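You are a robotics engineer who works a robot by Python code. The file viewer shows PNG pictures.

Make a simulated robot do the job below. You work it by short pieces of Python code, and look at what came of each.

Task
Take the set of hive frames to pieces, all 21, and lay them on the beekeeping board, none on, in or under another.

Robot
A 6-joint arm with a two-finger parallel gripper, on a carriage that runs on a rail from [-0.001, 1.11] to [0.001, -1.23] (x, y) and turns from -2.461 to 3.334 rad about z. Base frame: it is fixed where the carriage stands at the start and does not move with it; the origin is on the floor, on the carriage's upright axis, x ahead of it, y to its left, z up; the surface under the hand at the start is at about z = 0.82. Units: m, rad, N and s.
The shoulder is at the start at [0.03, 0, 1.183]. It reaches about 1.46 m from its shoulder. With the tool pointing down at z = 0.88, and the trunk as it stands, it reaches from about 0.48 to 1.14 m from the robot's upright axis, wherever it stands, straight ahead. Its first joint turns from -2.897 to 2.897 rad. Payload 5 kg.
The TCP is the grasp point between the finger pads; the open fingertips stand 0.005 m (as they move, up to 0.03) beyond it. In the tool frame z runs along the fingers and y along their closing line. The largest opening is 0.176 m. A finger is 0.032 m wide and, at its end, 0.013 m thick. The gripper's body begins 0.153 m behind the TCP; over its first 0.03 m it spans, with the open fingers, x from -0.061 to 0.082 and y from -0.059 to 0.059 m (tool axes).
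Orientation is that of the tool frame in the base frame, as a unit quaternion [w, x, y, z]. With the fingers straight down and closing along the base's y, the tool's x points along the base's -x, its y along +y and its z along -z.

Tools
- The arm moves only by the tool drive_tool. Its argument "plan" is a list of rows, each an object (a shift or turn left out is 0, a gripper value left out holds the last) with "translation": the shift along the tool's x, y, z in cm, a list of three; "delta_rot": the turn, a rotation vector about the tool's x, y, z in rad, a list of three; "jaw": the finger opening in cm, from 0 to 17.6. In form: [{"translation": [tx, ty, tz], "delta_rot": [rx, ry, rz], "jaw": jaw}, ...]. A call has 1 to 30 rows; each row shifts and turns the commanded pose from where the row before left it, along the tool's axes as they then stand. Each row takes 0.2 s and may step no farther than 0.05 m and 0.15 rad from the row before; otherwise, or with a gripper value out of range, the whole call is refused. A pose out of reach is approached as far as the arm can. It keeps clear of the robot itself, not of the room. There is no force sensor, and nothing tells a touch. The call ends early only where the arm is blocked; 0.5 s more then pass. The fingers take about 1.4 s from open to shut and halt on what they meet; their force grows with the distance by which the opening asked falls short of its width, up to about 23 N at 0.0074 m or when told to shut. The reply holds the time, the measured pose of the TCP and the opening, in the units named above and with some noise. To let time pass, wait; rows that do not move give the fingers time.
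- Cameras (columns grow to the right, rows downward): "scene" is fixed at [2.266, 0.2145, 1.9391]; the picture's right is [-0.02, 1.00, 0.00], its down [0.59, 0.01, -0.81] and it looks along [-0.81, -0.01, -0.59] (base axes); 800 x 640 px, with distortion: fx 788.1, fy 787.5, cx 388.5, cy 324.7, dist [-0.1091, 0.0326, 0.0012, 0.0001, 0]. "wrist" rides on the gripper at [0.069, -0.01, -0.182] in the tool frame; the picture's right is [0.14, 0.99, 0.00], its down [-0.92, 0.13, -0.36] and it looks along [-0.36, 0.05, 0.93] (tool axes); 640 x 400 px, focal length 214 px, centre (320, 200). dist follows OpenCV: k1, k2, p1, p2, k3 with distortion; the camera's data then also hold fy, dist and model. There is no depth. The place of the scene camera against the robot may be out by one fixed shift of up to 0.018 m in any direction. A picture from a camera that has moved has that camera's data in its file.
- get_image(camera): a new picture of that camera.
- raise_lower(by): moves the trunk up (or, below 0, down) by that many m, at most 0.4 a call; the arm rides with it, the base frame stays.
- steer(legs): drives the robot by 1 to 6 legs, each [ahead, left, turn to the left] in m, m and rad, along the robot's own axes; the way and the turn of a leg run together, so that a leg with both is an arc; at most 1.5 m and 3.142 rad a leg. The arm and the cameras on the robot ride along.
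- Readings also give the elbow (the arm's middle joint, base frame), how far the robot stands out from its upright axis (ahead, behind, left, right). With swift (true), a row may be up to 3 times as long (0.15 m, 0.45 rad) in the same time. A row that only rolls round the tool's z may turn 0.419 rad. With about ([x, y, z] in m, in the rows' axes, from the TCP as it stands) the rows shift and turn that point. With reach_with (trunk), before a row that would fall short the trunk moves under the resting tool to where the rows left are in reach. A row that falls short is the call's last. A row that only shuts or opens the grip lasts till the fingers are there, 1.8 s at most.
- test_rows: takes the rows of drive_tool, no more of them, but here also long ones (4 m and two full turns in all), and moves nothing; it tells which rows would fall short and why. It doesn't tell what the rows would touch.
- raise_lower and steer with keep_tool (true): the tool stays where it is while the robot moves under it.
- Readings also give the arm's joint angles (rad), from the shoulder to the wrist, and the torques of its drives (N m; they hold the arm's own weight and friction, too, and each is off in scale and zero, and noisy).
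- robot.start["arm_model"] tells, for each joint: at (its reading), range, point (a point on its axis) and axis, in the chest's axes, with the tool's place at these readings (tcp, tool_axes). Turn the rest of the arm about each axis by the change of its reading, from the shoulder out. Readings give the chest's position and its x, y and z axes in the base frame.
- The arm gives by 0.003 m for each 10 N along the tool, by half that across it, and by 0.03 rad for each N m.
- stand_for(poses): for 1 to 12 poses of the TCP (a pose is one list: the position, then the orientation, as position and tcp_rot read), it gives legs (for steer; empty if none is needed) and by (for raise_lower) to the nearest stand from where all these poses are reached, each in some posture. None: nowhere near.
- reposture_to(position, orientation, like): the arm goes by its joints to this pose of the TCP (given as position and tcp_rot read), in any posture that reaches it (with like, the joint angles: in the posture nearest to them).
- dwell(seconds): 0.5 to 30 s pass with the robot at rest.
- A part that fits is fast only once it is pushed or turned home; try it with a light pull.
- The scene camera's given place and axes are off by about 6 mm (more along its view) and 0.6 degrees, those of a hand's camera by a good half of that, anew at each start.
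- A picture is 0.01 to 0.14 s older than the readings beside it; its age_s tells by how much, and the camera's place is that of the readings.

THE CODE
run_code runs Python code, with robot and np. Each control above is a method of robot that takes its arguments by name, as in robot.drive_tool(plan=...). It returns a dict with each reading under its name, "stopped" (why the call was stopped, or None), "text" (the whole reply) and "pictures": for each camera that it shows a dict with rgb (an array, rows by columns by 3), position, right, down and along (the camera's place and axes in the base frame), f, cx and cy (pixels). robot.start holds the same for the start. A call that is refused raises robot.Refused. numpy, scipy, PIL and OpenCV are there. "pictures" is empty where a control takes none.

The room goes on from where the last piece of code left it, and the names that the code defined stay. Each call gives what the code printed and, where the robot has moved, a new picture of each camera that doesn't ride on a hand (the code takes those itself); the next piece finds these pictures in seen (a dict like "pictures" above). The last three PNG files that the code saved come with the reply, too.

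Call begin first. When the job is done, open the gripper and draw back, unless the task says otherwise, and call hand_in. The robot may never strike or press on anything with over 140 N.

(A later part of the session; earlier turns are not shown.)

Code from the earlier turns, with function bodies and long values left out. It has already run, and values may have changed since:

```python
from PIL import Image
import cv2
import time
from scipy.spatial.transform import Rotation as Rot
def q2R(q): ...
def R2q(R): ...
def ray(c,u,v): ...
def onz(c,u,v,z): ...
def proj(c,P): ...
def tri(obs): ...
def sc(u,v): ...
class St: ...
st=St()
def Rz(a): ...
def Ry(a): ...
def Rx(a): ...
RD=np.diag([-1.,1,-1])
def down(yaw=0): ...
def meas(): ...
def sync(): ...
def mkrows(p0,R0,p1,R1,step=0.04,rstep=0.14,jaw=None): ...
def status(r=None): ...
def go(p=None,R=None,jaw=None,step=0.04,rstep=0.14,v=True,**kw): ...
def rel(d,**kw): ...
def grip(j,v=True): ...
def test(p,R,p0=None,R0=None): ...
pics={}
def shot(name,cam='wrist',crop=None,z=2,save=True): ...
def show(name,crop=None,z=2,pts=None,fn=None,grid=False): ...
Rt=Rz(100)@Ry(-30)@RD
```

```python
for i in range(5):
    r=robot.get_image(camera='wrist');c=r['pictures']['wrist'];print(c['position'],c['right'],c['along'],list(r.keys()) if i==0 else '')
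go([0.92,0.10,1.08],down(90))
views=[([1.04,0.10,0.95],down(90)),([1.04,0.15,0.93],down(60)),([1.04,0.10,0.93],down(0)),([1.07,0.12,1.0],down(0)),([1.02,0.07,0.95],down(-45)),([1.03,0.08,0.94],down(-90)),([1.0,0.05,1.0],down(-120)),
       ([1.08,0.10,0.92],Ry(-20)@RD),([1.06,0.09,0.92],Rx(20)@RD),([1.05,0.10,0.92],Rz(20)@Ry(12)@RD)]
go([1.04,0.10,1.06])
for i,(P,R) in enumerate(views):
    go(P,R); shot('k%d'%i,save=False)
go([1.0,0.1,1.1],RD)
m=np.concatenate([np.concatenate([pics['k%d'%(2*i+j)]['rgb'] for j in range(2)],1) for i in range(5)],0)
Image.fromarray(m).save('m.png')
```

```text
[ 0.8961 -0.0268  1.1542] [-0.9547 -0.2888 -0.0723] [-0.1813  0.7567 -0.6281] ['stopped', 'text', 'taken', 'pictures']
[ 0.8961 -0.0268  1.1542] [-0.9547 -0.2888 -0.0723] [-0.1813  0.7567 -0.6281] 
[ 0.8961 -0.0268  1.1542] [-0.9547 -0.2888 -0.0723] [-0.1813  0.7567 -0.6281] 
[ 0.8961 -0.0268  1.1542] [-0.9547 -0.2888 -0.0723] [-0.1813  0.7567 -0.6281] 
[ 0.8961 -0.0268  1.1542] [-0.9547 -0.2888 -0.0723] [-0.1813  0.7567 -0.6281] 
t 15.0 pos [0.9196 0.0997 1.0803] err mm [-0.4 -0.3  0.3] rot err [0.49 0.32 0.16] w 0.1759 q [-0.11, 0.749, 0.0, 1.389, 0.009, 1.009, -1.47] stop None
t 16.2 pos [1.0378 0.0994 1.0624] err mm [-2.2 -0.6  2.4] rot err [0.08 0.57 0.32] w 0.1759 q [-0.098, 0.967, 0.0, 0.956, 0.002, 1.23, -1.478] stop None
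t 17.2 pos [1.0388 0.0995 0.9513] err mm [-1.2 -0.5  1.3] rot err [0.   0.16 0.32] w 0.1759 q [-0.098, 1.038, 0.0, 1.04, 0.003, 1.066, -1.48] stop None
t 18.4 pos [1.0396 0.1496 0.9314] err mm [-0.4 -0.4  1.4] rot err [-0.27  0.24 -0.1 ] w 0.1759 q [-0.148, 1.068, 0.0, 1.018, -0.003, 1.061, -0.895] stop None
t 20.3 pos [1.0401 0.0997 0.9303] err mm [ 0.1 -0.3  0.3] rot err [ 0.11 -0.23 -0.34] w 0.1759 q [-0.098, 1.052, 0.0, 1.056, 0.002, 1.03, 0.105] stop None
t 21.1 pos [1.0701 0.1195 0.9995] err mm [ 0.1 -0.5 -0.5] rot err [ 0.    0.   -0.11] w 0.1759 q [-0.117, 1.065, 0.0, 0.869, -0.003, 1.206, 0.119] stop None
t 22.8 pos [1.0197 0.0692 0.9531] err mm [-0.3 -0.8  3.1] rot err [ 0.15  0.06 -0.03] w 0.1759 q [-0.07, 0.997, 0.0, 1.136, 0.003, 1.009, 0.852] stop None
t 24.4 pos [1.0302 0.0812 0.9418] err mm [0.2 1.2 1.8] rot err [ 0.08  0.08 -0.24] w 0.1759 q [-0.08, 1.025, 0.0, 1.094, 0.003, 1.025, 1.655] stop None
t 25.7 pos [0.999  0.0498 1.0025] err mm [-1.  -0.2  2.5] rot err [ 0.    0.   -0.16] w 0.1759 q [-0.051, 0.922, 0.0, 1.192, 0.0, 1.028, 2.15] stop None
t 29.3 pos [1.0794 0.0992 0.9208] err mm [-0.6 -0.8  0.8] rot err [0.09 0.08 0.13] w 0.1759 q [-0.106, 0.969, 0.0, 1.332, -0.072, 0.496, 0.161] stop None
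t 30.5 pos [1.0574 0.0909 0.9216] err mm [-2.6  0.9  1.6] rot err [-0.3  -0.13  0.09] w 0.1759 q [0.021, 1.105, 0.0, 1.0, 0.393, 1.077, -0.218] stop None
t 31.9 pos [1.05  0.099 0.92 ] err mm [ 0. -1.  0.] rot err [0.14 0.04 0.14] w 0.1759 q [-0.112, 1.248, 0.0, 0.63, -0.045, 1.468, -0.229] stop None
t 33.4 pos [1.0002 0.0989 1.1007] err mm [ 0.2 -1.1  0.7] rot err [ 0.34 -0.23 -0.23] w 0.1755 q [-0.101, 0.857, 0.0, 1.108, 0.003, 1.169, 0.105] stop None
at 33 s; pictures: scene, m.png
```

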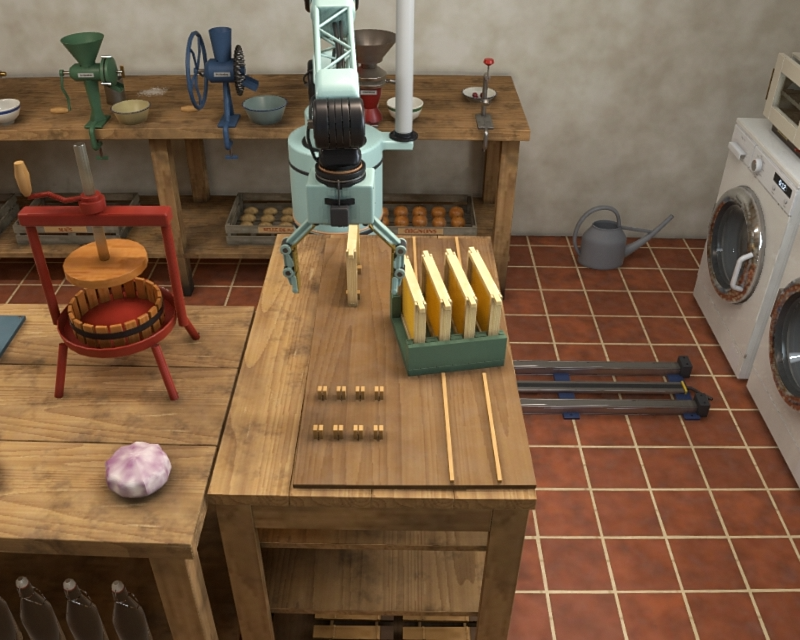

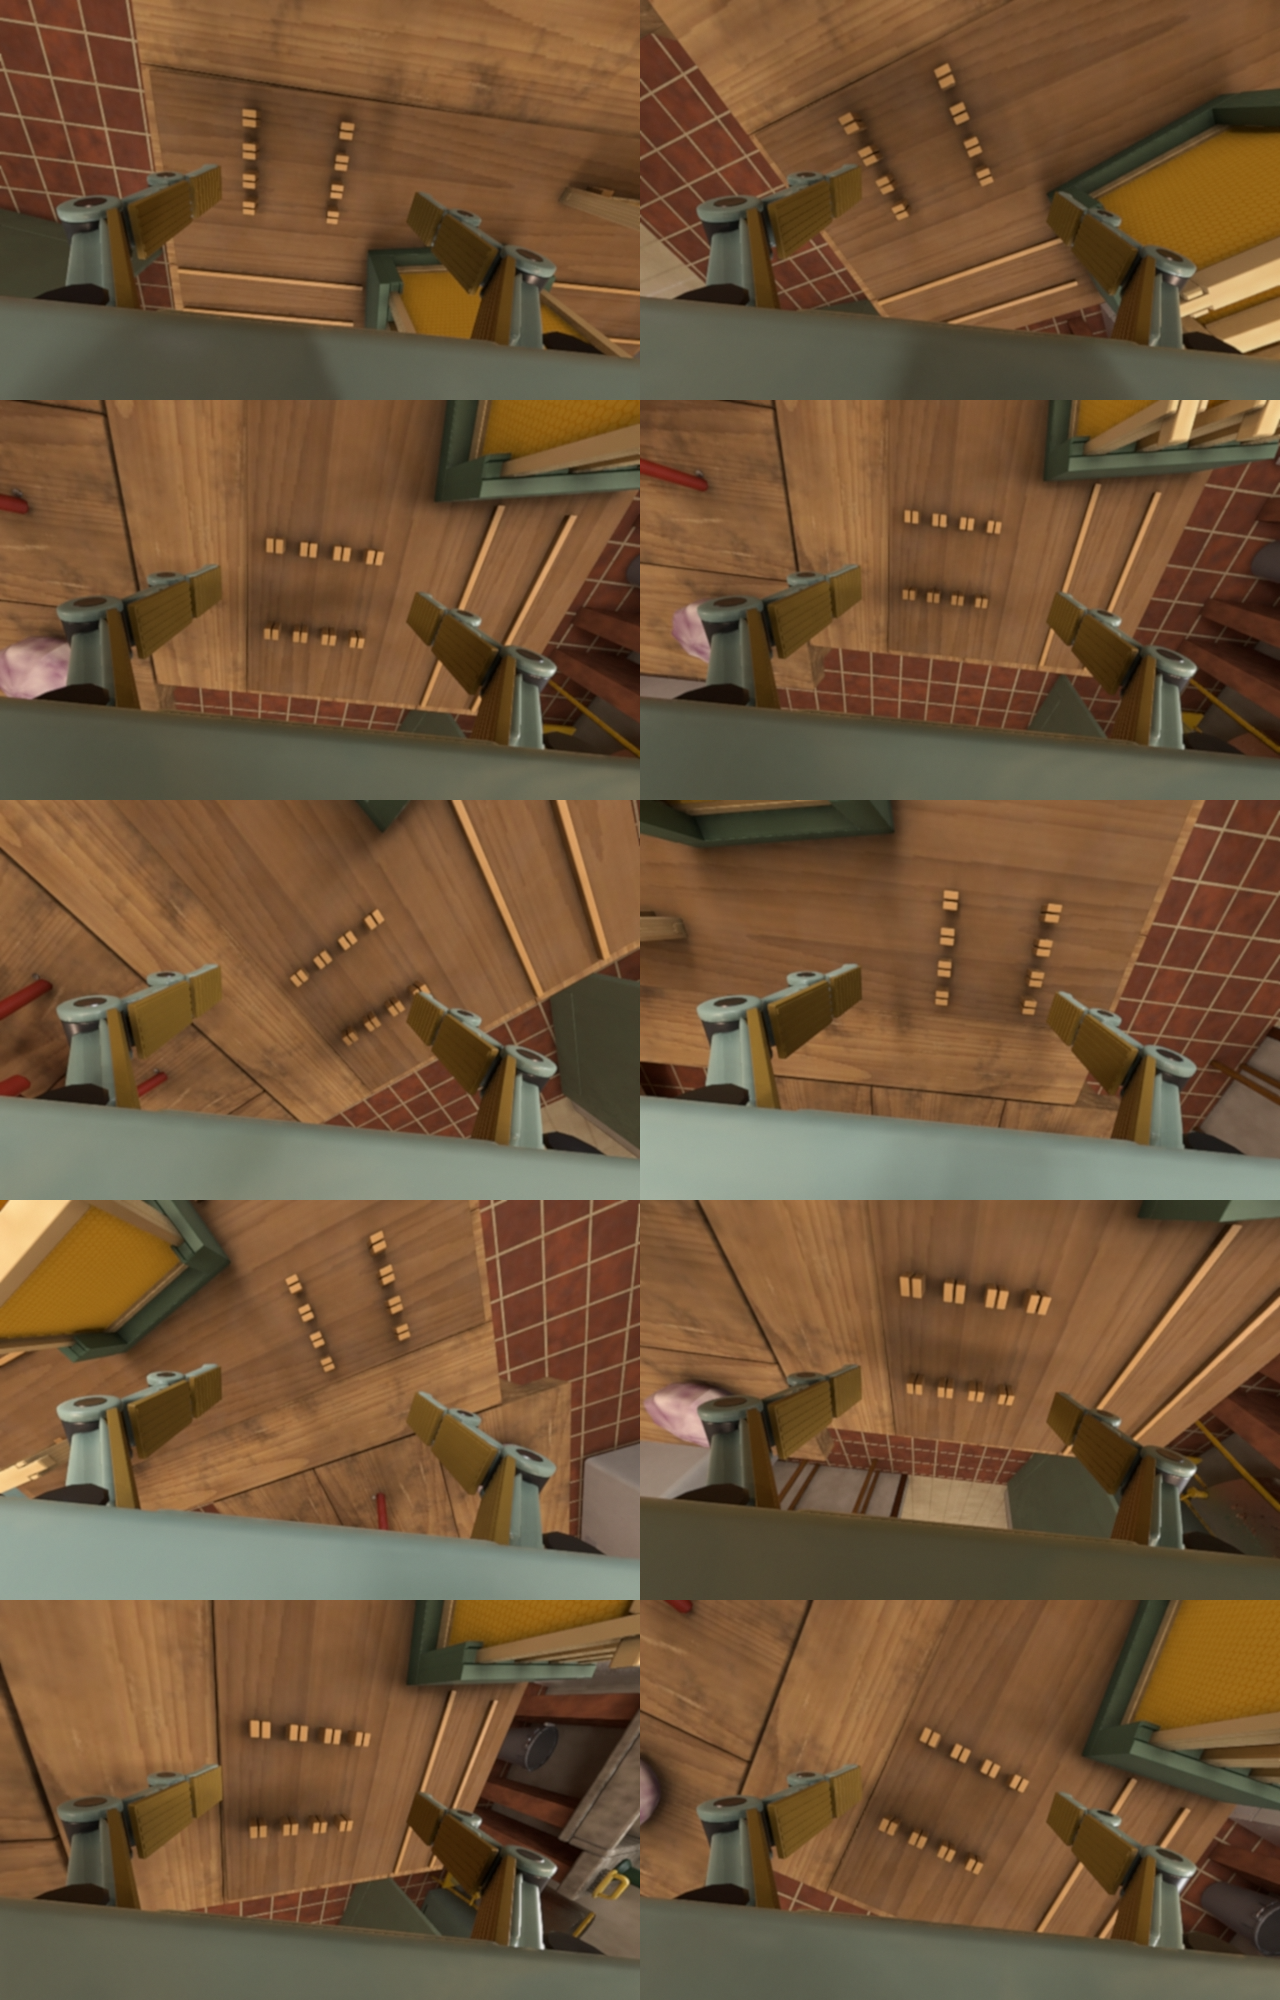

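```python
from scipy import ndimage as ndi
from scipy.optimize import least_squares
def CR(c): 
    M=np.stack([c['right'],c['down'],c['along']],1); U,S,Vt=np.linalg.svd(M); return U@Vt
# initial pegs by clicking
a=pics['k2'];b=pics['k0']
P1=tri([(a,270,145),(b,347,126.5)]);P2=tri([(a,380,158),(b,332,220)]);P3=tri([(a,267,234),(b,250,114)]);print(P1,P2,P3)
def blobs(c):
    g=c['rgb'].astype(float).sum(2)/3
    G=cv2.resize(g,None,fx=4,fy=4,interpolation=cv2.INTER_CUBIC)
    return G
def centroid(G,u,v,rad):
    U=int(round((u+.5)*4-.5));V=int(round((v+.5)*4-.5));r=int(rad*4)
    sub=G[V-r:V+r+1,U-r:U+r+1]
    if sub.shape!=(2*r+1,2*r+1): return None
    pk=sub[r-8:r+9,r-8:r+9].max(); bg=np.percentile(sub,30)
    th=bg+0.68*(pk-bg)
    L,n=ndi.label(sub>th)
    d=ndi.distance_transform_edt(L==0,return_indices=True)[1]
    l=L[d[0][r,r],d[1][r,r]]
    yy,xx=np.nonzero(L==l)
    return ((xx.mean()+U-r+.5)/4-.5,(yy.mean()+V-r+.5)/4-.5,len(xx)/16)
x0,y0,z0=P1[0];
dy=(P2[0][1]-P1[0][1]-0.012)/3
pegs=np.array([[x,y0+dy*i+0.012*j,z0] for x in (P1[0][0],P3[0][0]) for i in range(4) for j in range(2)])
print(pegs)
for i in range(10): show('k%d'%i,pts=pegs,z=2,fn='tmp%d'%i,crop=(170,40,470,280))
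m=np.concatenate([np.concatenate([np.array(Image.open('tmp%d.png'%(3*i+j))) for j in range(3)],1) for i in range(3)],0)
import os
for i in range(10): os.remove('tmp%d.png'%i)
Image.fromarray(m).save('m.png')
```

```text
(array([1.0117, 0.0357, 0.8495]), array([0.002, 0.002])) (array([1.0093, 0.1698, 0.847 ]), array([0.0012, 0.0012])) (array([1.1316, 0.0382, 0.8545]), array([0.002, 0.002]))
[[1.0117 0.0357 0.8495]
 [1.0117 0.0477 0.8495]
 [1.0117 0.0764 0.8495]
 [1.0117 0.0884 0.8495]
 [1.0117 0.1171 0.8495]
 [1.0117 0.1291 0.8495]
 [1.0117 0.1578 0.8495]
 [1.0117 0.1698 0.8495]
 [1.1316 0.0357 0.8495]
 [1.1316 0.0477 0.8495]
 [1.1316 0.0764 0.8495]
 [1.1316 0.0884 0.8495]
 [1.1316 0.1171 0.8495]
 [1.1316 0.1291 0.8495]
 [1.1316 0.1578 0.8495]
 [1.1316 0.1698 0.8495]]
at 33 s; pictures: m.png
```

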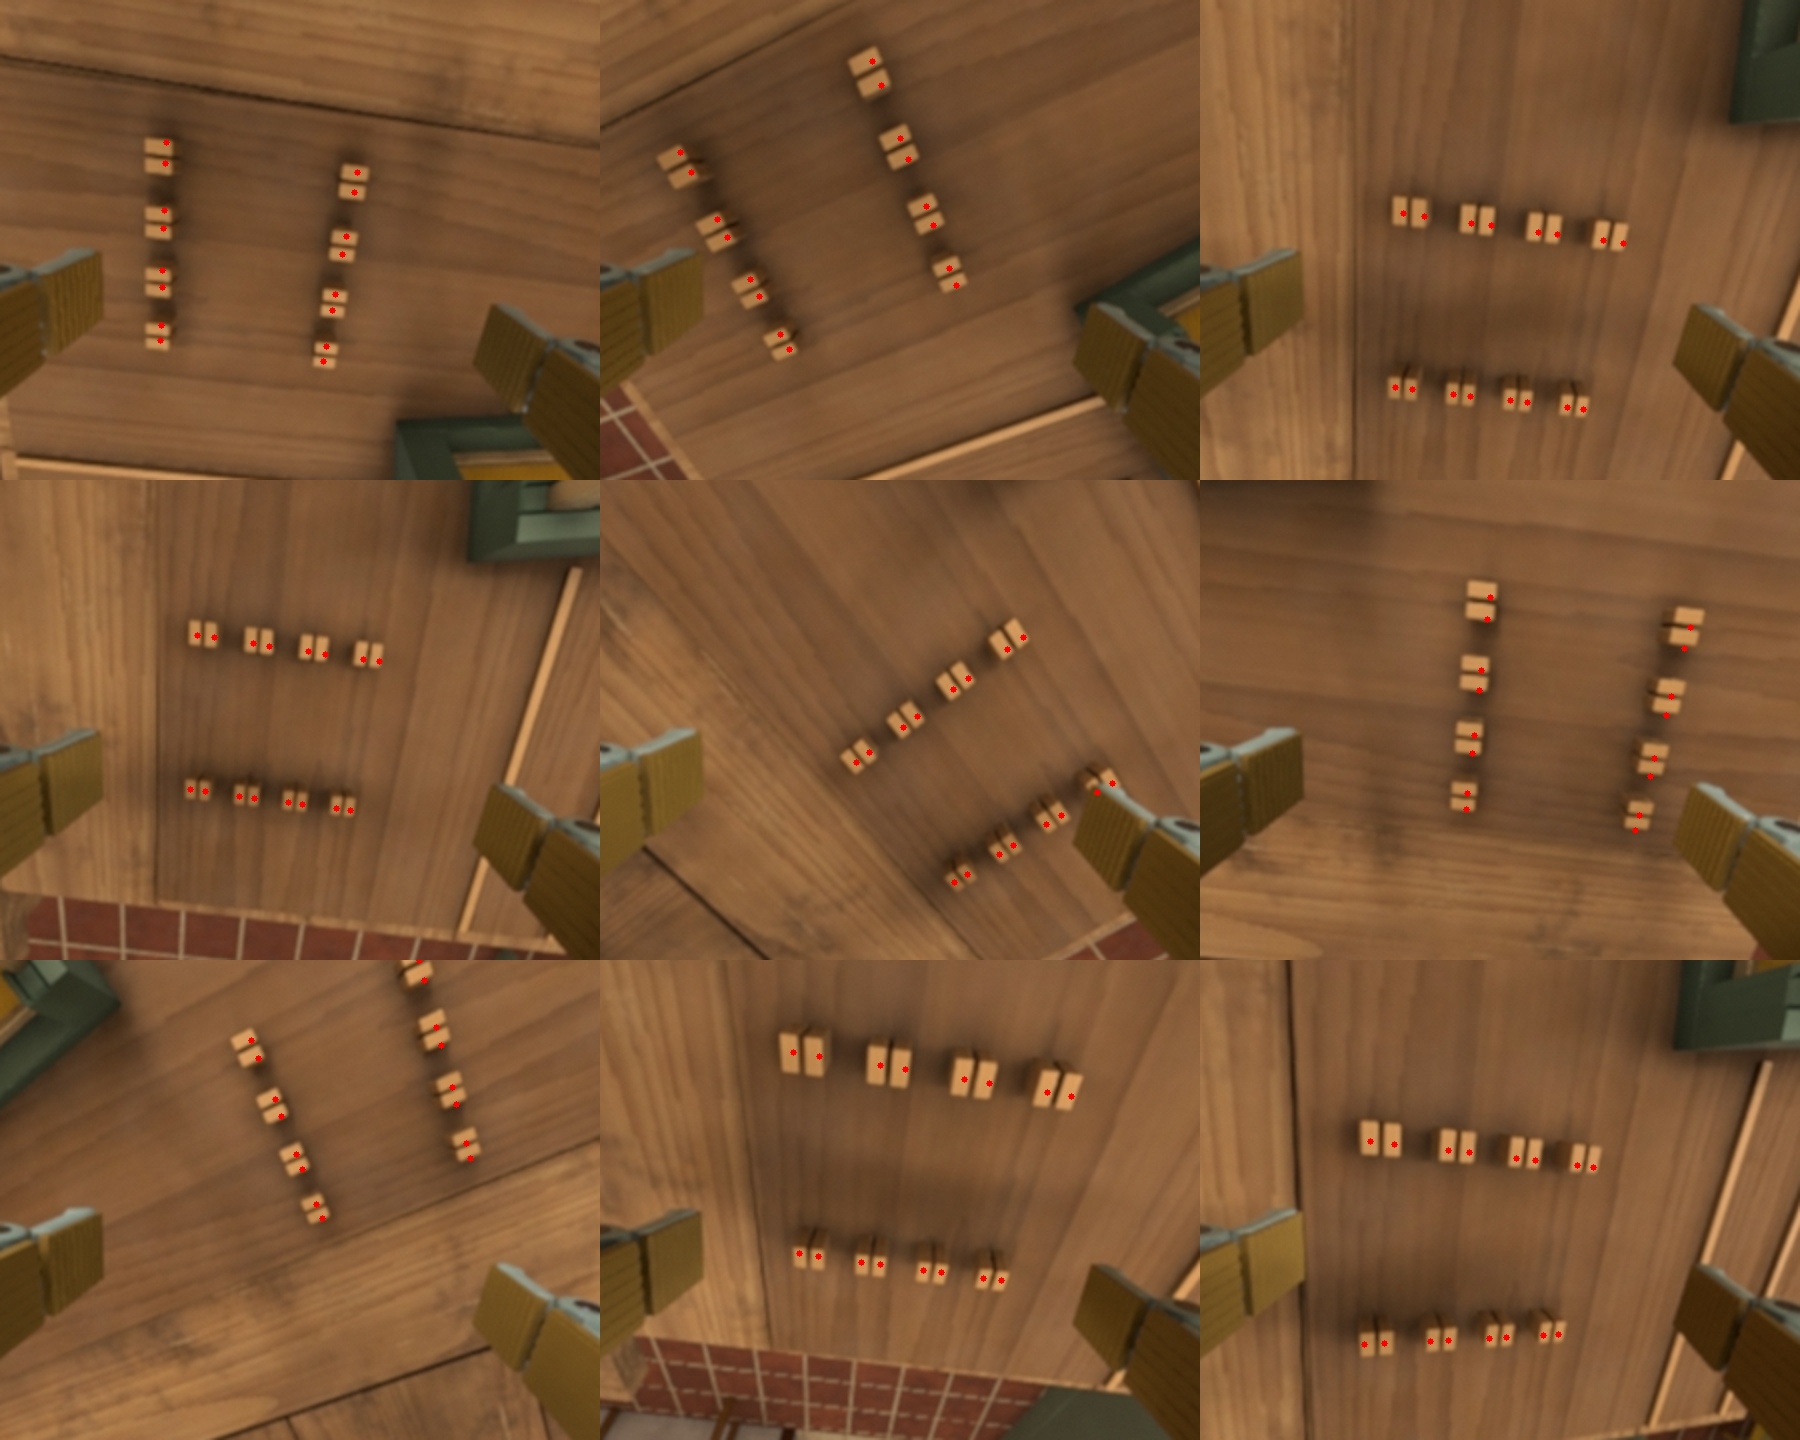

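```python
def detect(c):
    g=c['rgb'].astype(float)[:,:,0]
    G=cv2.resize(g,None,fx=4,fy=4,interpolation=cv2.INTER_CUBIC)
    uv=proj(c,pegs); out=[]
    for k in range(8):
        m=(uv[2*k]+uv[2*k+1])/2
        U,V=((m+.5)*4-.5).round().astype(int); r=64
        if V-r<0: continue
        sub=G[V-r:V+r+1,U-r:U+r+1]
        pk=sub[r-24:r+25,r-24:r+25].max(); bg=np.median(sub)
        L,n=ndi.label(sub>bg+0.55*(pk-bg))
        cs=[]
        for l in range(1,n+1):
            yy,xx=np.nonzero(L==l)
            if 12*16<len(xx)<220*16 and xx.min()>0 and yy.min()>0 and xx.max()<2*r and yy.max()<2*r:
                cs.append(np.array([(xx.mean()+U-r+.5)/4-.5,(yy.mean()+V-r+.5)/4-.5]))
        cs.sort(key=lambda q:np.linalg.norm(q-m))
        if len(cs)<2: continue
        a,b=cs[:2]; d=uv[2*k+1]-uv[2*k]
        if (b-a)@d<0: a,b=b,a
        if np.linalg.norm((b-a)-d)>2.5: continue
        out+= [(2*k,a),(2*k+1,b)]
    return out
names=['k%d'%i for i in range(10)]
obs=[(n,k,q) for n in names for k,q in detect(pics[n])]
print(len(obs),[sum(o[0]==n for o in obs) for n in names])
def res(x,pern=True):
    dR=Rot.from_rotvec(x[:3]).as_matrix();dt=x[3:6];f=x[6];P=x[9:57].reshape(16,3);e=x[57:].reshape(-1,6)
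    out=[]
    for i,n in enumerate(names):
        c=pics[n];R=CR(c);o=c['position']+R@dt+e[i,3:];Rc=Rot.from_rotvec(e[i,:3]).as_matrix()@R@dR
        ks=[k for m,k,q in obs if m==n];qs=np.array([q for m,k,q in obs if m==n])
        X=(P[ks]-o)@Rc
        out.append((np.stack([320+x[7]+f*X[:,0]/X[:,2],200+x[8]+f*X[:,1]/X[:,2]],1)-qs).ravel()/0.15)
    out.append((e[:,:3]/0.001).ravel());out.append((e[:,3:]/0.0004).ravel())
    out.append([(f-213.7)/0.5,(x[7]+.5)/0.5,(x[8]+.5)/0.5])
    return np.concatenate(out)
x0=np.concatenate([np.zeros(6),[213.7,-.5,-.5],pegs.ravel(),np.zeros(60)])
sol=least_squares(res,x0,loss='soft_l1',x_scale='jac')
x=sol.x;print(np.degrees(x[:3]),x[3:6]*1000,x[6:9]);print(x[9:57].reshape(16,3));print(x[57:].reshape(-1,6)*1000)
rr=res(x)[:2*len(obs)]*0.15;print(rr.std(),np.abs(rr).max())
cov=np.linalg.inv(sol.jac.T@sol.jac);print(np.sqrt(np.diag(cov))[:12]*1000)
```

```text
158 [16, 16, 16, 16, 14, 16, 16, 16, 16, 16]
[-0.0673 -0.0126  0.0372] [1.6384 0.6379 0.0432] [213.6178  -0.6603  -0.3663]
[[1.0118 0.0373 0.8538]
 [1.0116 0.0485 0.8537]
 [1.0111 0.0776 0.8539]
 [1.0109 0.0887 0.8538]
 [1.0104 0.1177 0.854 ]
 [1.0102 0.1289 0.8539]
 [1.0096 0.1579 0.854 ]
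 [1.0094 0.1691 0.8543]
 [1.1324 0.0395 0.8541]
 [1.1324 0.0507 0.8538]
 [1.1318 0.0797 0.8541]
 [1.1317 0.0909 0.8538]
 [1.1312 0.1199 0.8539]
 [1.1311 0.1311 0.8536]
 [1.1304 0.1601 0.8537]
 [1.1301 0.1713 0.8539]]
[[-0.3565 -0.4743 -0.4796  0.7432 -0.0669 -1.8913]
 [-0.1387  0.8154 -0.0879 -1.177   0.1354 -0.022 ]
 [ 0.5364 -0.9604  1.865   0.5163  0.374   0.3432]
 [-0.3588 -0.7554  0.7224  0.2073 -0.0844  1.2924]
 [ 0.6637 -0.0275  0.5348 -0.159   0.703   0.1798]
 [-0.8032  0.2961 -0.4707 -0.1917 -2.2775 -0.2261]
 [ 0.3995 -0.038  -0.0366  0.0443  0.0895 -0.4275]
 [ 0.0826  0.5277 -0.7334 -0.2278 -0.0198 -0.0396]
 [ 0.0614 -0.2948 -0.6942  1.0069 -0.0532 -0.1484]
 [-0.2411  0.4005  0.0945 -0.9914 -0.2656  0.3765]]
0.05826106098996243 0.3016260313721091
[  1.7693   2.323    4.5769   0.5101   0.6979   1.4654 456.6429 282.6516 322.2586   0.4329   0.4379   1.3006]
at 33 s; pictures: none, as the robot has not moved
```

```python
L=[];t0=time.time()
for i in range(12):
    r=robot.drive_tool(plan=[{}]); st.last=r
    t1=time.time()
    c=robot.get_image(camera='wrist')['pictures']['wrist']
    Rm=q2R(r['tcp_rot']);pm=np.array(r['position'])
    L.append((pm,Rm,c['position'],CR(c)))
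    print(r['time'],pm,r['tcp_rot'],c['position'],Rm.T@(c['position']-pm),np.degrees(Rot.from_matrix(CR(c)@L[0][3].T).as_rotvec()),r['joint angles'],r['joint torques'],round(time.time()-t1,2))
print(time.time()-t0)
print(st.last['text'])
```

```text
33.7 [1.0003 0.0986 1.101 ] [0.0, 0.0, 1.0, 0.002] [0.9317 0.0891 1.2827] [ 0.0686 -0.0088 -0.1817] [0. 0. 0.] [-0.099, 0.862, 0.0, 1.098, 0.005, 1.182, 0.101] [-2.06, -72.98, 3.72, -19.74, 0.51, 0.25, -0.2] 0.69
34.0 [1.0003 0.0986 1.1011] [-0.001, 0.0, 1.0, 0.002] [0.9318 0.089  1.2828] [ 0.0689 -0.0089 -0.1816] [-0.0052  0.0343  0.0256] [-0.099, 0.862, 0.0, 1.098, 0.005, 1.182, 0.099] [-2.49, -72.59, 3.62, -19.64, 0.4, 0.31, -0.15] 0.53
34.3 [1.0002 0.0987 1.1011] [-0.001, 0.0, 1.0, 0.002] [0.9318 0.0891 1.2828] [ 0.0688 -0.0089 -0.1816] [-0.0066  0.0423  0.0347] [-0.099, 0.862, 0.0, 1.098, 0.005, 1.183, 0.099] [-2.57, -72.44, 3.7, -19.56, 0.4, 0.3, -0.2] 0.52
34.6 [1.0002 0.0987 1.1011] [-0.001, 0.0, 1.0, 0.002] [0.9318 0.0891 1.2828] [ 0.0688 -0.0089 -0.1816] [-0.0076  0.0423  0.0402] [-0.099, 0.862, 0.0, 1.098, 0.005, 1.183, 0.099] [-2.69, -72.07, 3.53, -19.72, 0.32, 0.28, -0.13] 0.56
34.9 [1.0002 0.0986 1.1011] [-0.001, 0.0, 1.0, 0.002] [0.9318 0.0891 1.2828] [ 0.0688 -0.0088 -0.1816] [-0.0076  0.0423  0.0373] [-0.099, 0.862, 0.0, 1.098, 0.005, 1.183, 0.099] [-2.39, -72.85, 3.12, -19.46, 0.4, 0.2, -0.11] 0.71
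35.2 [1.0002 0.0987 1.1011] [-0.001, 0.0, 1.0, 0.002] [0.9318 0.0891 1.2828] [ 0.0688 -0.0089 -0.1816] [-0.0049  0.0423  0.0412] [-0.099, 0.862, 0.0, 1.098, 0.005, 1.183, 0.099] [-2.5, -72.38, 4.03, -19.25, 0.44, 0.26, -0.09] 0.58
35.5 [1.0002 0.0987 1.1011] [-0.001, 0.0, 1.0, 0.002] [0.9318 0.0891 1.2828] [ 0.0688 -0.0089 -0.1816] [-0.0076  0.0423  0.0373] [-0.099, 0.862, 0.0, 1.098, 0.005, 1.183, 0.099] [-2.51, -72.8, 3.65, -19.5, 0.4, 0.27, -0.13] 0.58
35.8 [1.0002 0.0987 1.1011] [-0.001, 0.0, 1.0, 0.002] [0.9318 0.0891 1.2828] [ 0.0688 -0.0089 -0.1816] [-0.0049  0.0423  0.0412] [-0.099, 0.862, 0.0, 1.098, 0.005, 1.183, 0.099] [-2.68, -72.33, 3.62, -19.52, 0.39, 0.25, -0.16] 0.62
36.1 [1.0002 0.0987 1.1011] [-0.001, 0.0, 1.0, 0.002] [0.9318 0.0891 1.2828] [ 0.0688 -0.0089 -0.1816] [-0.0076  0.0423  0.0402] [-0.099, 0.862, 0.0, 1.098, 0.005, 1.183, 0.099] [-2.16, -72.33, 4.28, -19.3, 0.45, 0.24, -0.17] 0.63
36.4 [1.0002 0.0987 1.1011] [-0.001, 0.0, 1.0, 0.002] [0.9318 0.0891 1.2828] [ 0.0688 -0.0089 -0.1816] [-0.0076  0.0423  0.0373] [-0.099, 0.862, 0.0, 1.098, 0.005, 1.183, 0.099] [-2.7, -72.49, 3.49, -19.82, 0.39, 0.26, -0.16] 0.6
36.7 [1.0002 0.0987 1.1011] [-0.001, 0.0, 1.0, 0.002] [0.9318 0.0891 1.2828] [ 0.0688 -0.0089 -0.1816] [-0.0076  0.0423  0.0402] [-0.099, 0.862, 0.0, 1.098, 0.005, 1.183, 0.099] [-2.44, -72.36, 3.54, -19.71, 0.36, 0.27, -0.15] 0.61
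37.0 [1.0002 0.0986 1.1011] [-0.001, 0.0, 1.0, 0.002] [0.9318 0.0891 1.2828] [ 0.0688 -0.0088 -0.1816] [-0.0076  0.0423  0.0373] [-0.099, 0.862, 0.0, 1.098, 0.005, 1.183, 0.099] [-2.63, -72.13, 3.81, -19.81, 0.46, 0.27, -0.15] 0.61
9.76362419128418
time: 37.0
position: [1.0002, 0.0986, 1.1011]
tcp_rot: [-0.001, 0.0, 1.0, 0.002]
width: 0.1759
joint angles: [-0.099, 0.862, 0.0, 1.098, 0.005, 1.183, 0.099]
joint torques: [-2.63, -72.13, 3.81, -19.81, 0.46, 0.27, -0.15]
elbow: [0.5505, 0.0507, 1.5713]
joints allow a turn about the tool's z of: [2.793, -2.967]
trunk travel left (down, up): [-0.15, 0.2]
robot x, y, heading: [0.0005, -0.002, 0.001]
stands out: [1.061, 0.247, 1.34, 1.46]
chest position: [-0.0002, 0.0001, 1.1835]
chest axes: [[1.0, 0.0, 0.0], [0.0, 1.0, 0.0], [0.0, 0.0, 1.0]]
at 37 s; pictures: scene
```

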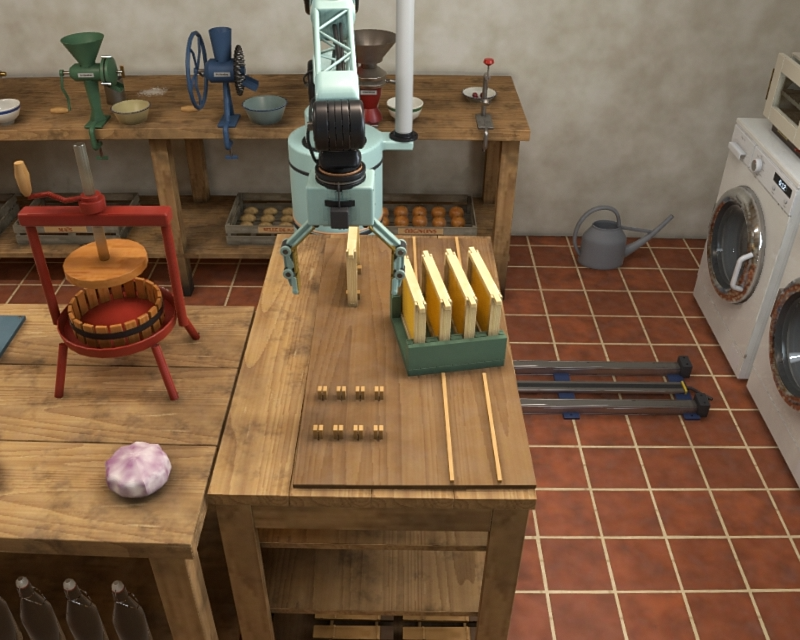

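```python
def settle(t=0.6):
    st.last=robot.dwell(seconds=t)
def shot(name,cam='wrist',crop=None,z=2,save=True,wait=0.6):
    if wait: settle(wait)
    r=robot.get_image(camera=cam); c=r['pictures'][cam]; c['tcp']=meas(); c['width']=st.last['width']; pics[name]=c
    if save: show(name,crop,z)
    return c
go([1.04,0.10,1.06],down(90),v=False)
for i,(P,R) in enumerate(views):
    go(P,R,v=False); shot('k%d'%i,save=False); status()
go([1.0,0.1,1.1],RD)
obs=[(n,k,q) for n in names for k,q in detect(pics[n])]
sol=least_squares(res,x0,loss='soft_l1',x_scale='jac')
x=sol.x;print(np.degrees(x[:3]),x[3:6]*1000,x[6:9]);print(x[9:57].reshape(16,3));print(x[57:].reshape(-1,6)*1000)
rr=res(x)[:2*len(obs)]*0.15;print(rr.std(),np.abs(rr).max())
```

```text
t 41.7 pos [1.0392 0.0997 0.9517] err mm [-0.8 -0.3  1.7] rot err [ 0.4  -0.24 -0.08] w 0.1759 q [-0.096, 1.033, 0.0, 1.051, 0.005, 1.052, -1.477] stop None
t 43.6 pos [1.0398 0.1505 0.9305] err mm [-0.2  0.5  0.5] rot err [0.3  0.17 0.  ] w 0.1759 q [-0.147, 1.066, 0.0, 1.021, 0.005, 1.058, -0.904] stop None
t 46.1 pos [1.0388 0.0998 0.9321] err mm [-1.2 -0.2  2.1] rot err [ 0.11 -0.23  0.23] w 0.1759 q [-0.098, 1.051, 0.0, 1.059, 0.002, 1.03, 0.091] stop None
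t 47.6 pos [1.0701 0.1195 1.    ] err mm [ 0.1 -0.5  0. ] rot err [ 0.11 -0.23  0.23] w 0.1759 q [-0.113, 1.063, 0.0, 0.871, 0.002, 1.204, 0.108] stop None
t 49.9 pos [1.0202 0.0689 0.9519] err mm [ 0.2 -1.1  1.9] rot err [ 0.27 -0.24 -0.18] w 0.1762 q [-0.068, 0.997, 0.0, 1.14, 0.003, 1.002, 0.853] stop None
t 52.2 pos [1.0307 0.0796 0.9418] err mm [ 0.7 -0.4  1.8] rot err [-0.    0.16  0.32] w 0.1762 q [-0.08, 1.026, 0.0, 1.093, 0.0, 1.025, 1.644] stop None
t 54.0 pos [0.9982 0.0501 1.0012] err mm [-1.8  0.1  1.2] rot err [0.04 0.16 0.  ] w 0.1759 q [-0.051, 0.922, 0.0, 1.192, 0.002, 1.028, 2.143] stop None
t 58.2 pos [1.0801 0.0994 0.9218] err mm [ 0.1 -0.6  1.8] rot err [ 0.27 -0.28 -0.19] w 0.1759 q [-0.105, 0.965, 0.0, 1.337, -0.068, 0.49, 0.161] stop None
t 60.0 pos [1.0591 0.0893 0.9229] err mm [-0.9 -0.7  2.9] rot err [ 0.04 -0.04  0.23] w 0.1759 q [0.024, 1.108, 0.0, 0.99, 0.4, 1.087, -0.223] stop None
t 61.9 pos [1.0508 0.0994 0.9227] err mm [ 0.8 -0.6  2.7] rot err [ 0.   -0.12 -0.31] w 0.1759 q [-0.113, 1.244, 0.0, 0.639, -0.047, 1.463, -0.223] stop None
t 63.4 pos [0.9987 0.0981 1.1023] err mm [-1.3 -1.9  2.3] rot err [ 0.34 -0.46  0.  ] w 0.1756 q [-0.099, 0.855, 0.0, 1.114, 0.005, 1.166, 0.099] stop None
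[-0.0447  0.0403  0.2012] [ 1.6522  1.4094 -0.733 ] [213.5871  -0.4713  -0.4504]
[[1.0123 0.0378 0.855 ]
 [1.0122 0.049  0.8549]
 [1.0117 0.078  0.8549]
 [1.0116 0.0891 0.855 ]
 [1.0111 0.1182 0.8549]
 [1.0109 0.1293 0.8551]
 [1.0105 0.1583 0.8552]
 [1.0103 0.1695 0.8553]
 [1.133  0.0396 0.855 ]
 [1.133  0.0509 0.8548]
 [1.1326 0.0798 0.8549]
 [1.1325 0.091  0.8547]
 [1.1319 0.12   0.8549]
 [1.1317 0.1312 0.8548]
 [1.1312 0.1602 0.8549]
 [1.1309 0.1714 0.855 ]]
[[-0.994   0.2204  0.6055 -0.0943 -0.7819 -0.4647]
 [ 0.2163 -0.251   0.6769  0.153   0.4595 -0.2835]
 [-0.2064  0.1126 -0.2279 -0.1955 -0.2794  0.1346]
 [-0.0226 -0.4834  0.0767  0.0952  0.0542  0.294 ]
 [ 0.2564 -0.6192  0.216   0.1698  0.1896  0.5712]
 [-0.835  -0.1626  0.1351  0.0628 -0.5139  0.2118]
 [ 0.9459  0.3413 -0.371  -0.103   0.3454 -0.2775]
 [ 0.1395  0.1967 -0.0778 -0.2122  0.1911  0.6372]
 [ 0.5899  0.6128 -0.3451 -0.1988  0.352  -0.1321]
 [-0.601  -0.4976 -0.2055  0.3887 -0.5528 -0.5847]]
0.05169400308481941 0.16382715357229927
at 63 s; pictures: scene
```

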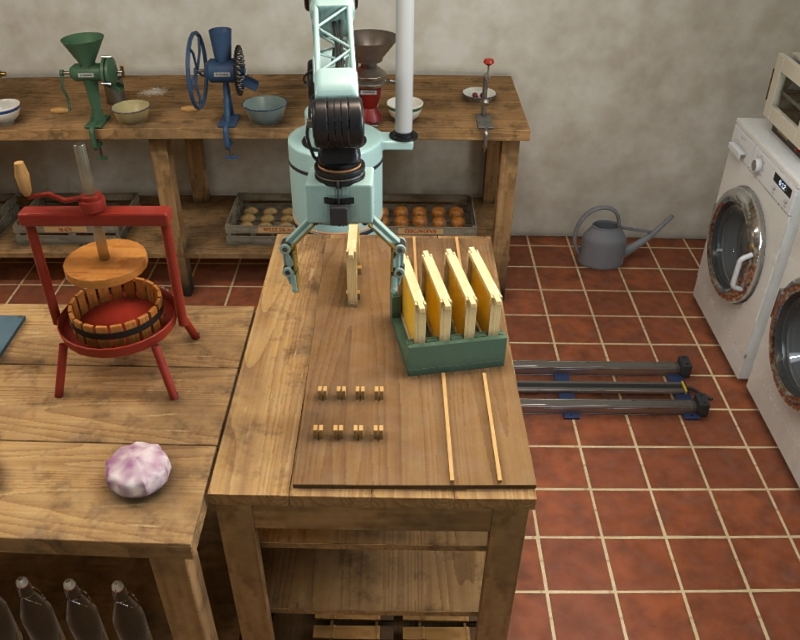

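```python
CAL=x[:9].copy(); PEG=x[9:57].reshape(16,3).copy()
def cal(c):
    if 'dist' in c or c.get('cal'): return c
    R=CR(c); c['raw']=(c['position'].copy(),R.copy())
    c['position']=c['position']+R@CAL[3:6]; R=R@Rot.from_rotvec(CAL[:3]).as_matrix()
    c['right'],c['down'],c['along']=R[:,0],R[:,1],R[:,2]
    c['f']=CAL[6];c['cx']=320+CAL[7];c['cy']=200+CAL[8];c['cal']=True
    return c
for n in pics: cal(pics[n])
def shot(name,cam='wrist',crop=None,z=2,save=True,wait=0.6):
    if wait: settle(wait)
    r=robot.get_image(camera=cam); c=cal(r['pictures'][cam]); c['tcp']=meas(); c['width']=st.last['width']; pics[name]=c
    if save: show(name,crop,z)
    return c
def rect(c,O,ex,ey,xr,yr,res=0.00025,grid=0.01,lab=True):
    # image: columns along ex, rows along ey
    xs=np.arange(xr[0],xr[1],res);ys=np.arange(yr[0],yr[1],res)
    X,Y=np.meshgrid(xs,ys);P=np.array(O)+X.reshape(-1,1)*np.array(ex)+Y.reshape(-1,1)*np.array(ey)
    uv=proj(c,P).astype(np.float32).reshape(len(ys),len(xs),2)
    a=cv2.remap(c['rgb'],uv[...,0],uv[...,1],cv2.INTER_CUBIC)
    if grid:
        b=a.copy()
        for g in np.arange(np.ceil(xr[0]/grid),xr[1]/grid):
            u=int(round((g*grid-xr[0])/res)); cv2.line(b,(u,0),(u,len(ys)),(0,255,255),1)
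        for g in np.arange(np.ceil(yr[0]/grid),yr[1]/grid):
            v=int(round((g*grid-yr[0])/res)); cv2.line(b,(0,v),(len(xs),v),(0,255,255),1)
        a=cv2.addWeighted(a,0.72,b,0.28,0)
        if lab:
            k=max(1,int(np.ceil(38*res/grid)))
            for g in np.arange(np.ceil(xr[0]/grid),xr[1]/grid):
                if g%k==0: cv2.putText(a,'%d'%round(g*grid*1000),(int((g*grid-xr[0])/res)+1,11),0,0.38,(255,255,255),1)
            for g in np.arange(np.ceil(yr[0]/grid),yr[1]/grid):
                if g%k==0: cv2.putText(a,'%d'%round(g*grid*1000),(1,int((g*grid-yr[0])/res)-2),0,0.38,(255,255,255),1)
    return a
def save(a,n): Image.fromarray(a).save(n+'.png')
for n,P,R in [('d1',[0.92,0.33,1.07],down(10)),('d2',[0.80,0.25,1.07],down(10)),('d3',[0.80,0.37,1.07],down(10)),('d4',[0.80,0.31,1.07],down(100)),('d5',[0.80,0.31,1.07],down(-80))]:
    if n=='d5': go(R=down(10),v=False)
    go(P,R,v=False);shot(n,save=False)
go(R=down(10))
def findz(ns,O,xr,yr,zs):
    for z in zs:
        ims=[rect(pics[n],[O[0],O[1],z],[0,1,0],[1,0,0],xr,yr,res=0.001,grid=0).astype(float) for n in ns]
        ms=[(i[:,:,1]>165) for i in ims]
        print(round(z,4),np.mean(np.std(np.array(ms).astype(float),0)).round(4),end=' | ')
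findz(['d1','d2','d3','d4','d5'],[0,0],(0.2,0.44),(0.70,0.89),np.arange(0.99,1.012,0.002))
```

```text
t 80.1 pos [0.7994 0.3088 1.0709] err mm [-0.6 -1.2  0.9] rot err [0.23 0.02 0.21] w 0.1762 q [-0.38, 0.663, 0.0, 1.592, 0.002, 0.887, 0.201] stop None
0.99 0.233 | 0.992 0.2225 | 0.994 0.2116 | 0.996 0.2009 | 0.998 0.1897 | 1.0 0.1787 | 1.002 0.1679 | 1.004 0.1564 | 1.006 0.1448 | 1.008 0.1335 | 1.01 0.1239 | 1.012 0.1218 |
at 80 s; pictures: scene
```

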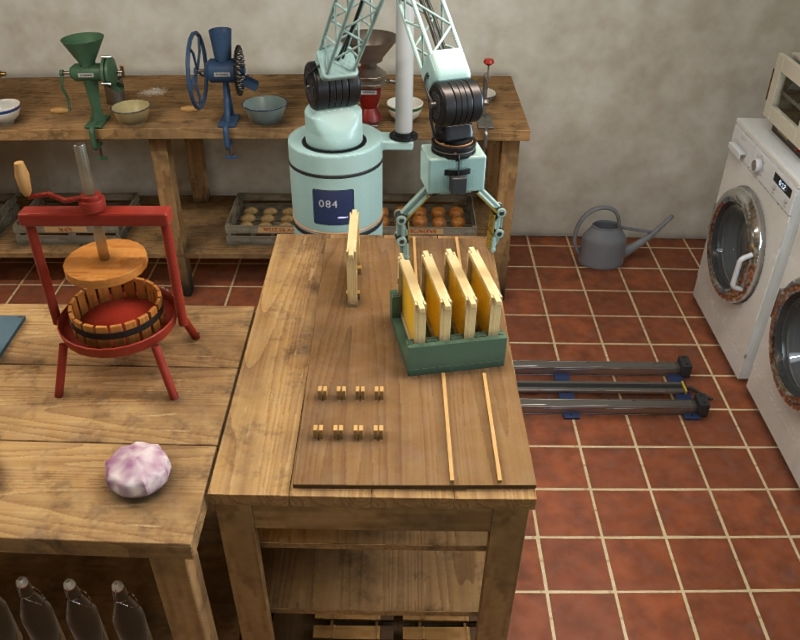

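```python
findz(['d1','d2','d3','d4','d5'],[0,0],(0.2,0.44),(0.70,0.89),np.arange(1.009,1.015,0.0005))
JY=10.5; JO=np.array([0.80,0.315,0])
def jax(): return Rz(JY)[:,0],Rz(JY)[:,1]
def J(u,v,z): 
    eu,ev=jax(); return JO+u*eu+v*ev+np.array([0,0,z])
def jrect(n,z,ur=(-0.14,0.14),vr=(-0.13,0.13),res=0.0004,**k):
    eu,ev=jax(); return rect(pics[n],J(0,0,z),ev,eu,vr,ur,res,**k)
save(np.concatenate([np.concatenate([jrect(n,1.011) for n in ns],1) for ns in (['d1','d2'],['d4','d5'])],0),'m')
```

```text
1.009 0.1283 | 1.0095 0.1261 | 1.01 0.1239 | 1.0105 0.1224 | 1.011 0.1214 | 1.0115 0.1215 | 1.012 0.1218 | 1.0125 0.1221 | 1.013 0.1229 | 1.0135 0.124 | 1.014 0.1252 | 1.0145 0.1269 | 1.015 0.1291 |
at 80 s; pictures: m.png
```

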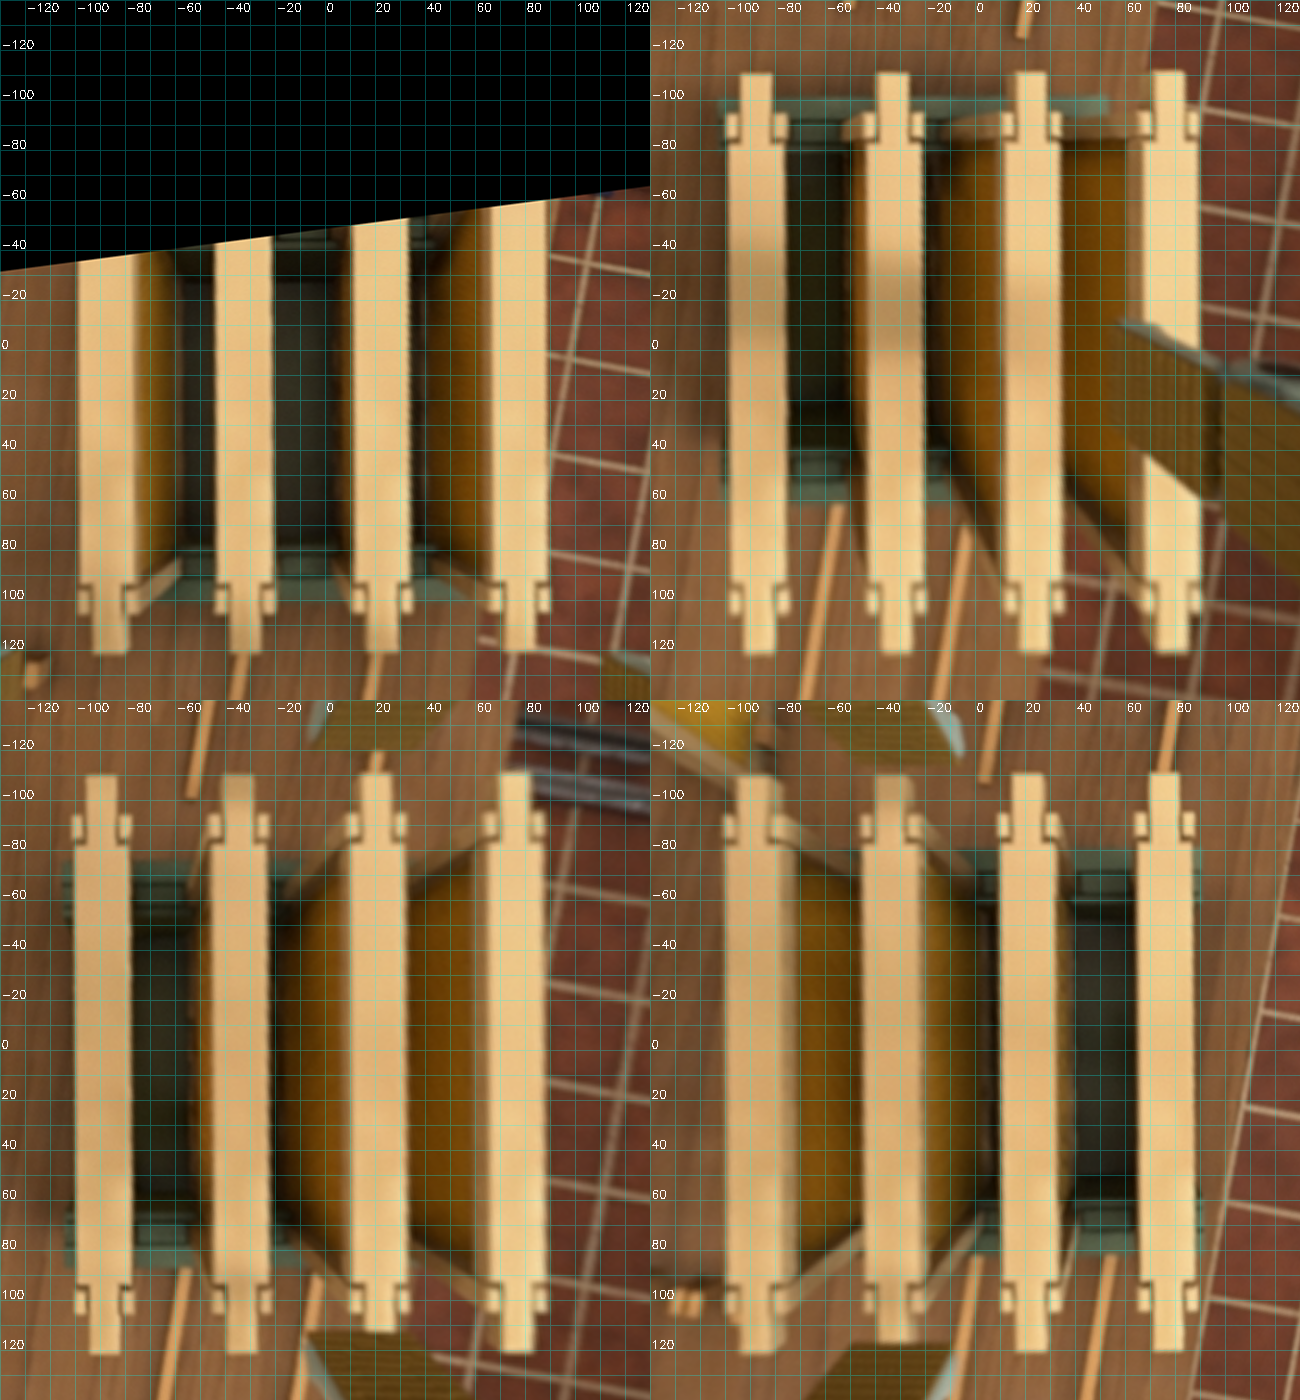

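```python
JO=J(0.005,-0.0055,0); JY=10.85; print(JO)
VF=[-0.0825,-0.0275,0.0275,0.0825]
def jside(n,v,ur=(-0.14,0.14),zr=(0.81,1.03),res=0.0004,**k):
    eu,ev=jax(); return rect(pics[n],J(0,v,0),eu,[0,0,-1],ur,(-zr[1],-zr[0]),res,**k)
go([0.87,0.12,1.10],down(100),v=False)
Rt=Rz(100.85)@Ry(-45)@RD
go([0.855,0.11,0.95],Rt); shot('c2')
go([0.87,0.12,1.10],down(100),v=False)
save(np.concatenate([jside('c2',VF[0]-0.011,res=0.00025),jside('c2',-0.11,res=0.00025)],0),'m')
```

```text
[0.8059 0.3105 0.    ]
t 84.7 pos [0.8547 0.1086 0.9518] err mm [-0.3 -1.4  1.8] rot err [-0.07 -0.02 -0.22] w 0.1762 q [0.14, 0.941, 0.0, 1.536, 0.829, 1.141, -2.443] stop None
at 87 s; pictures: scene, c2.png, m.png
```

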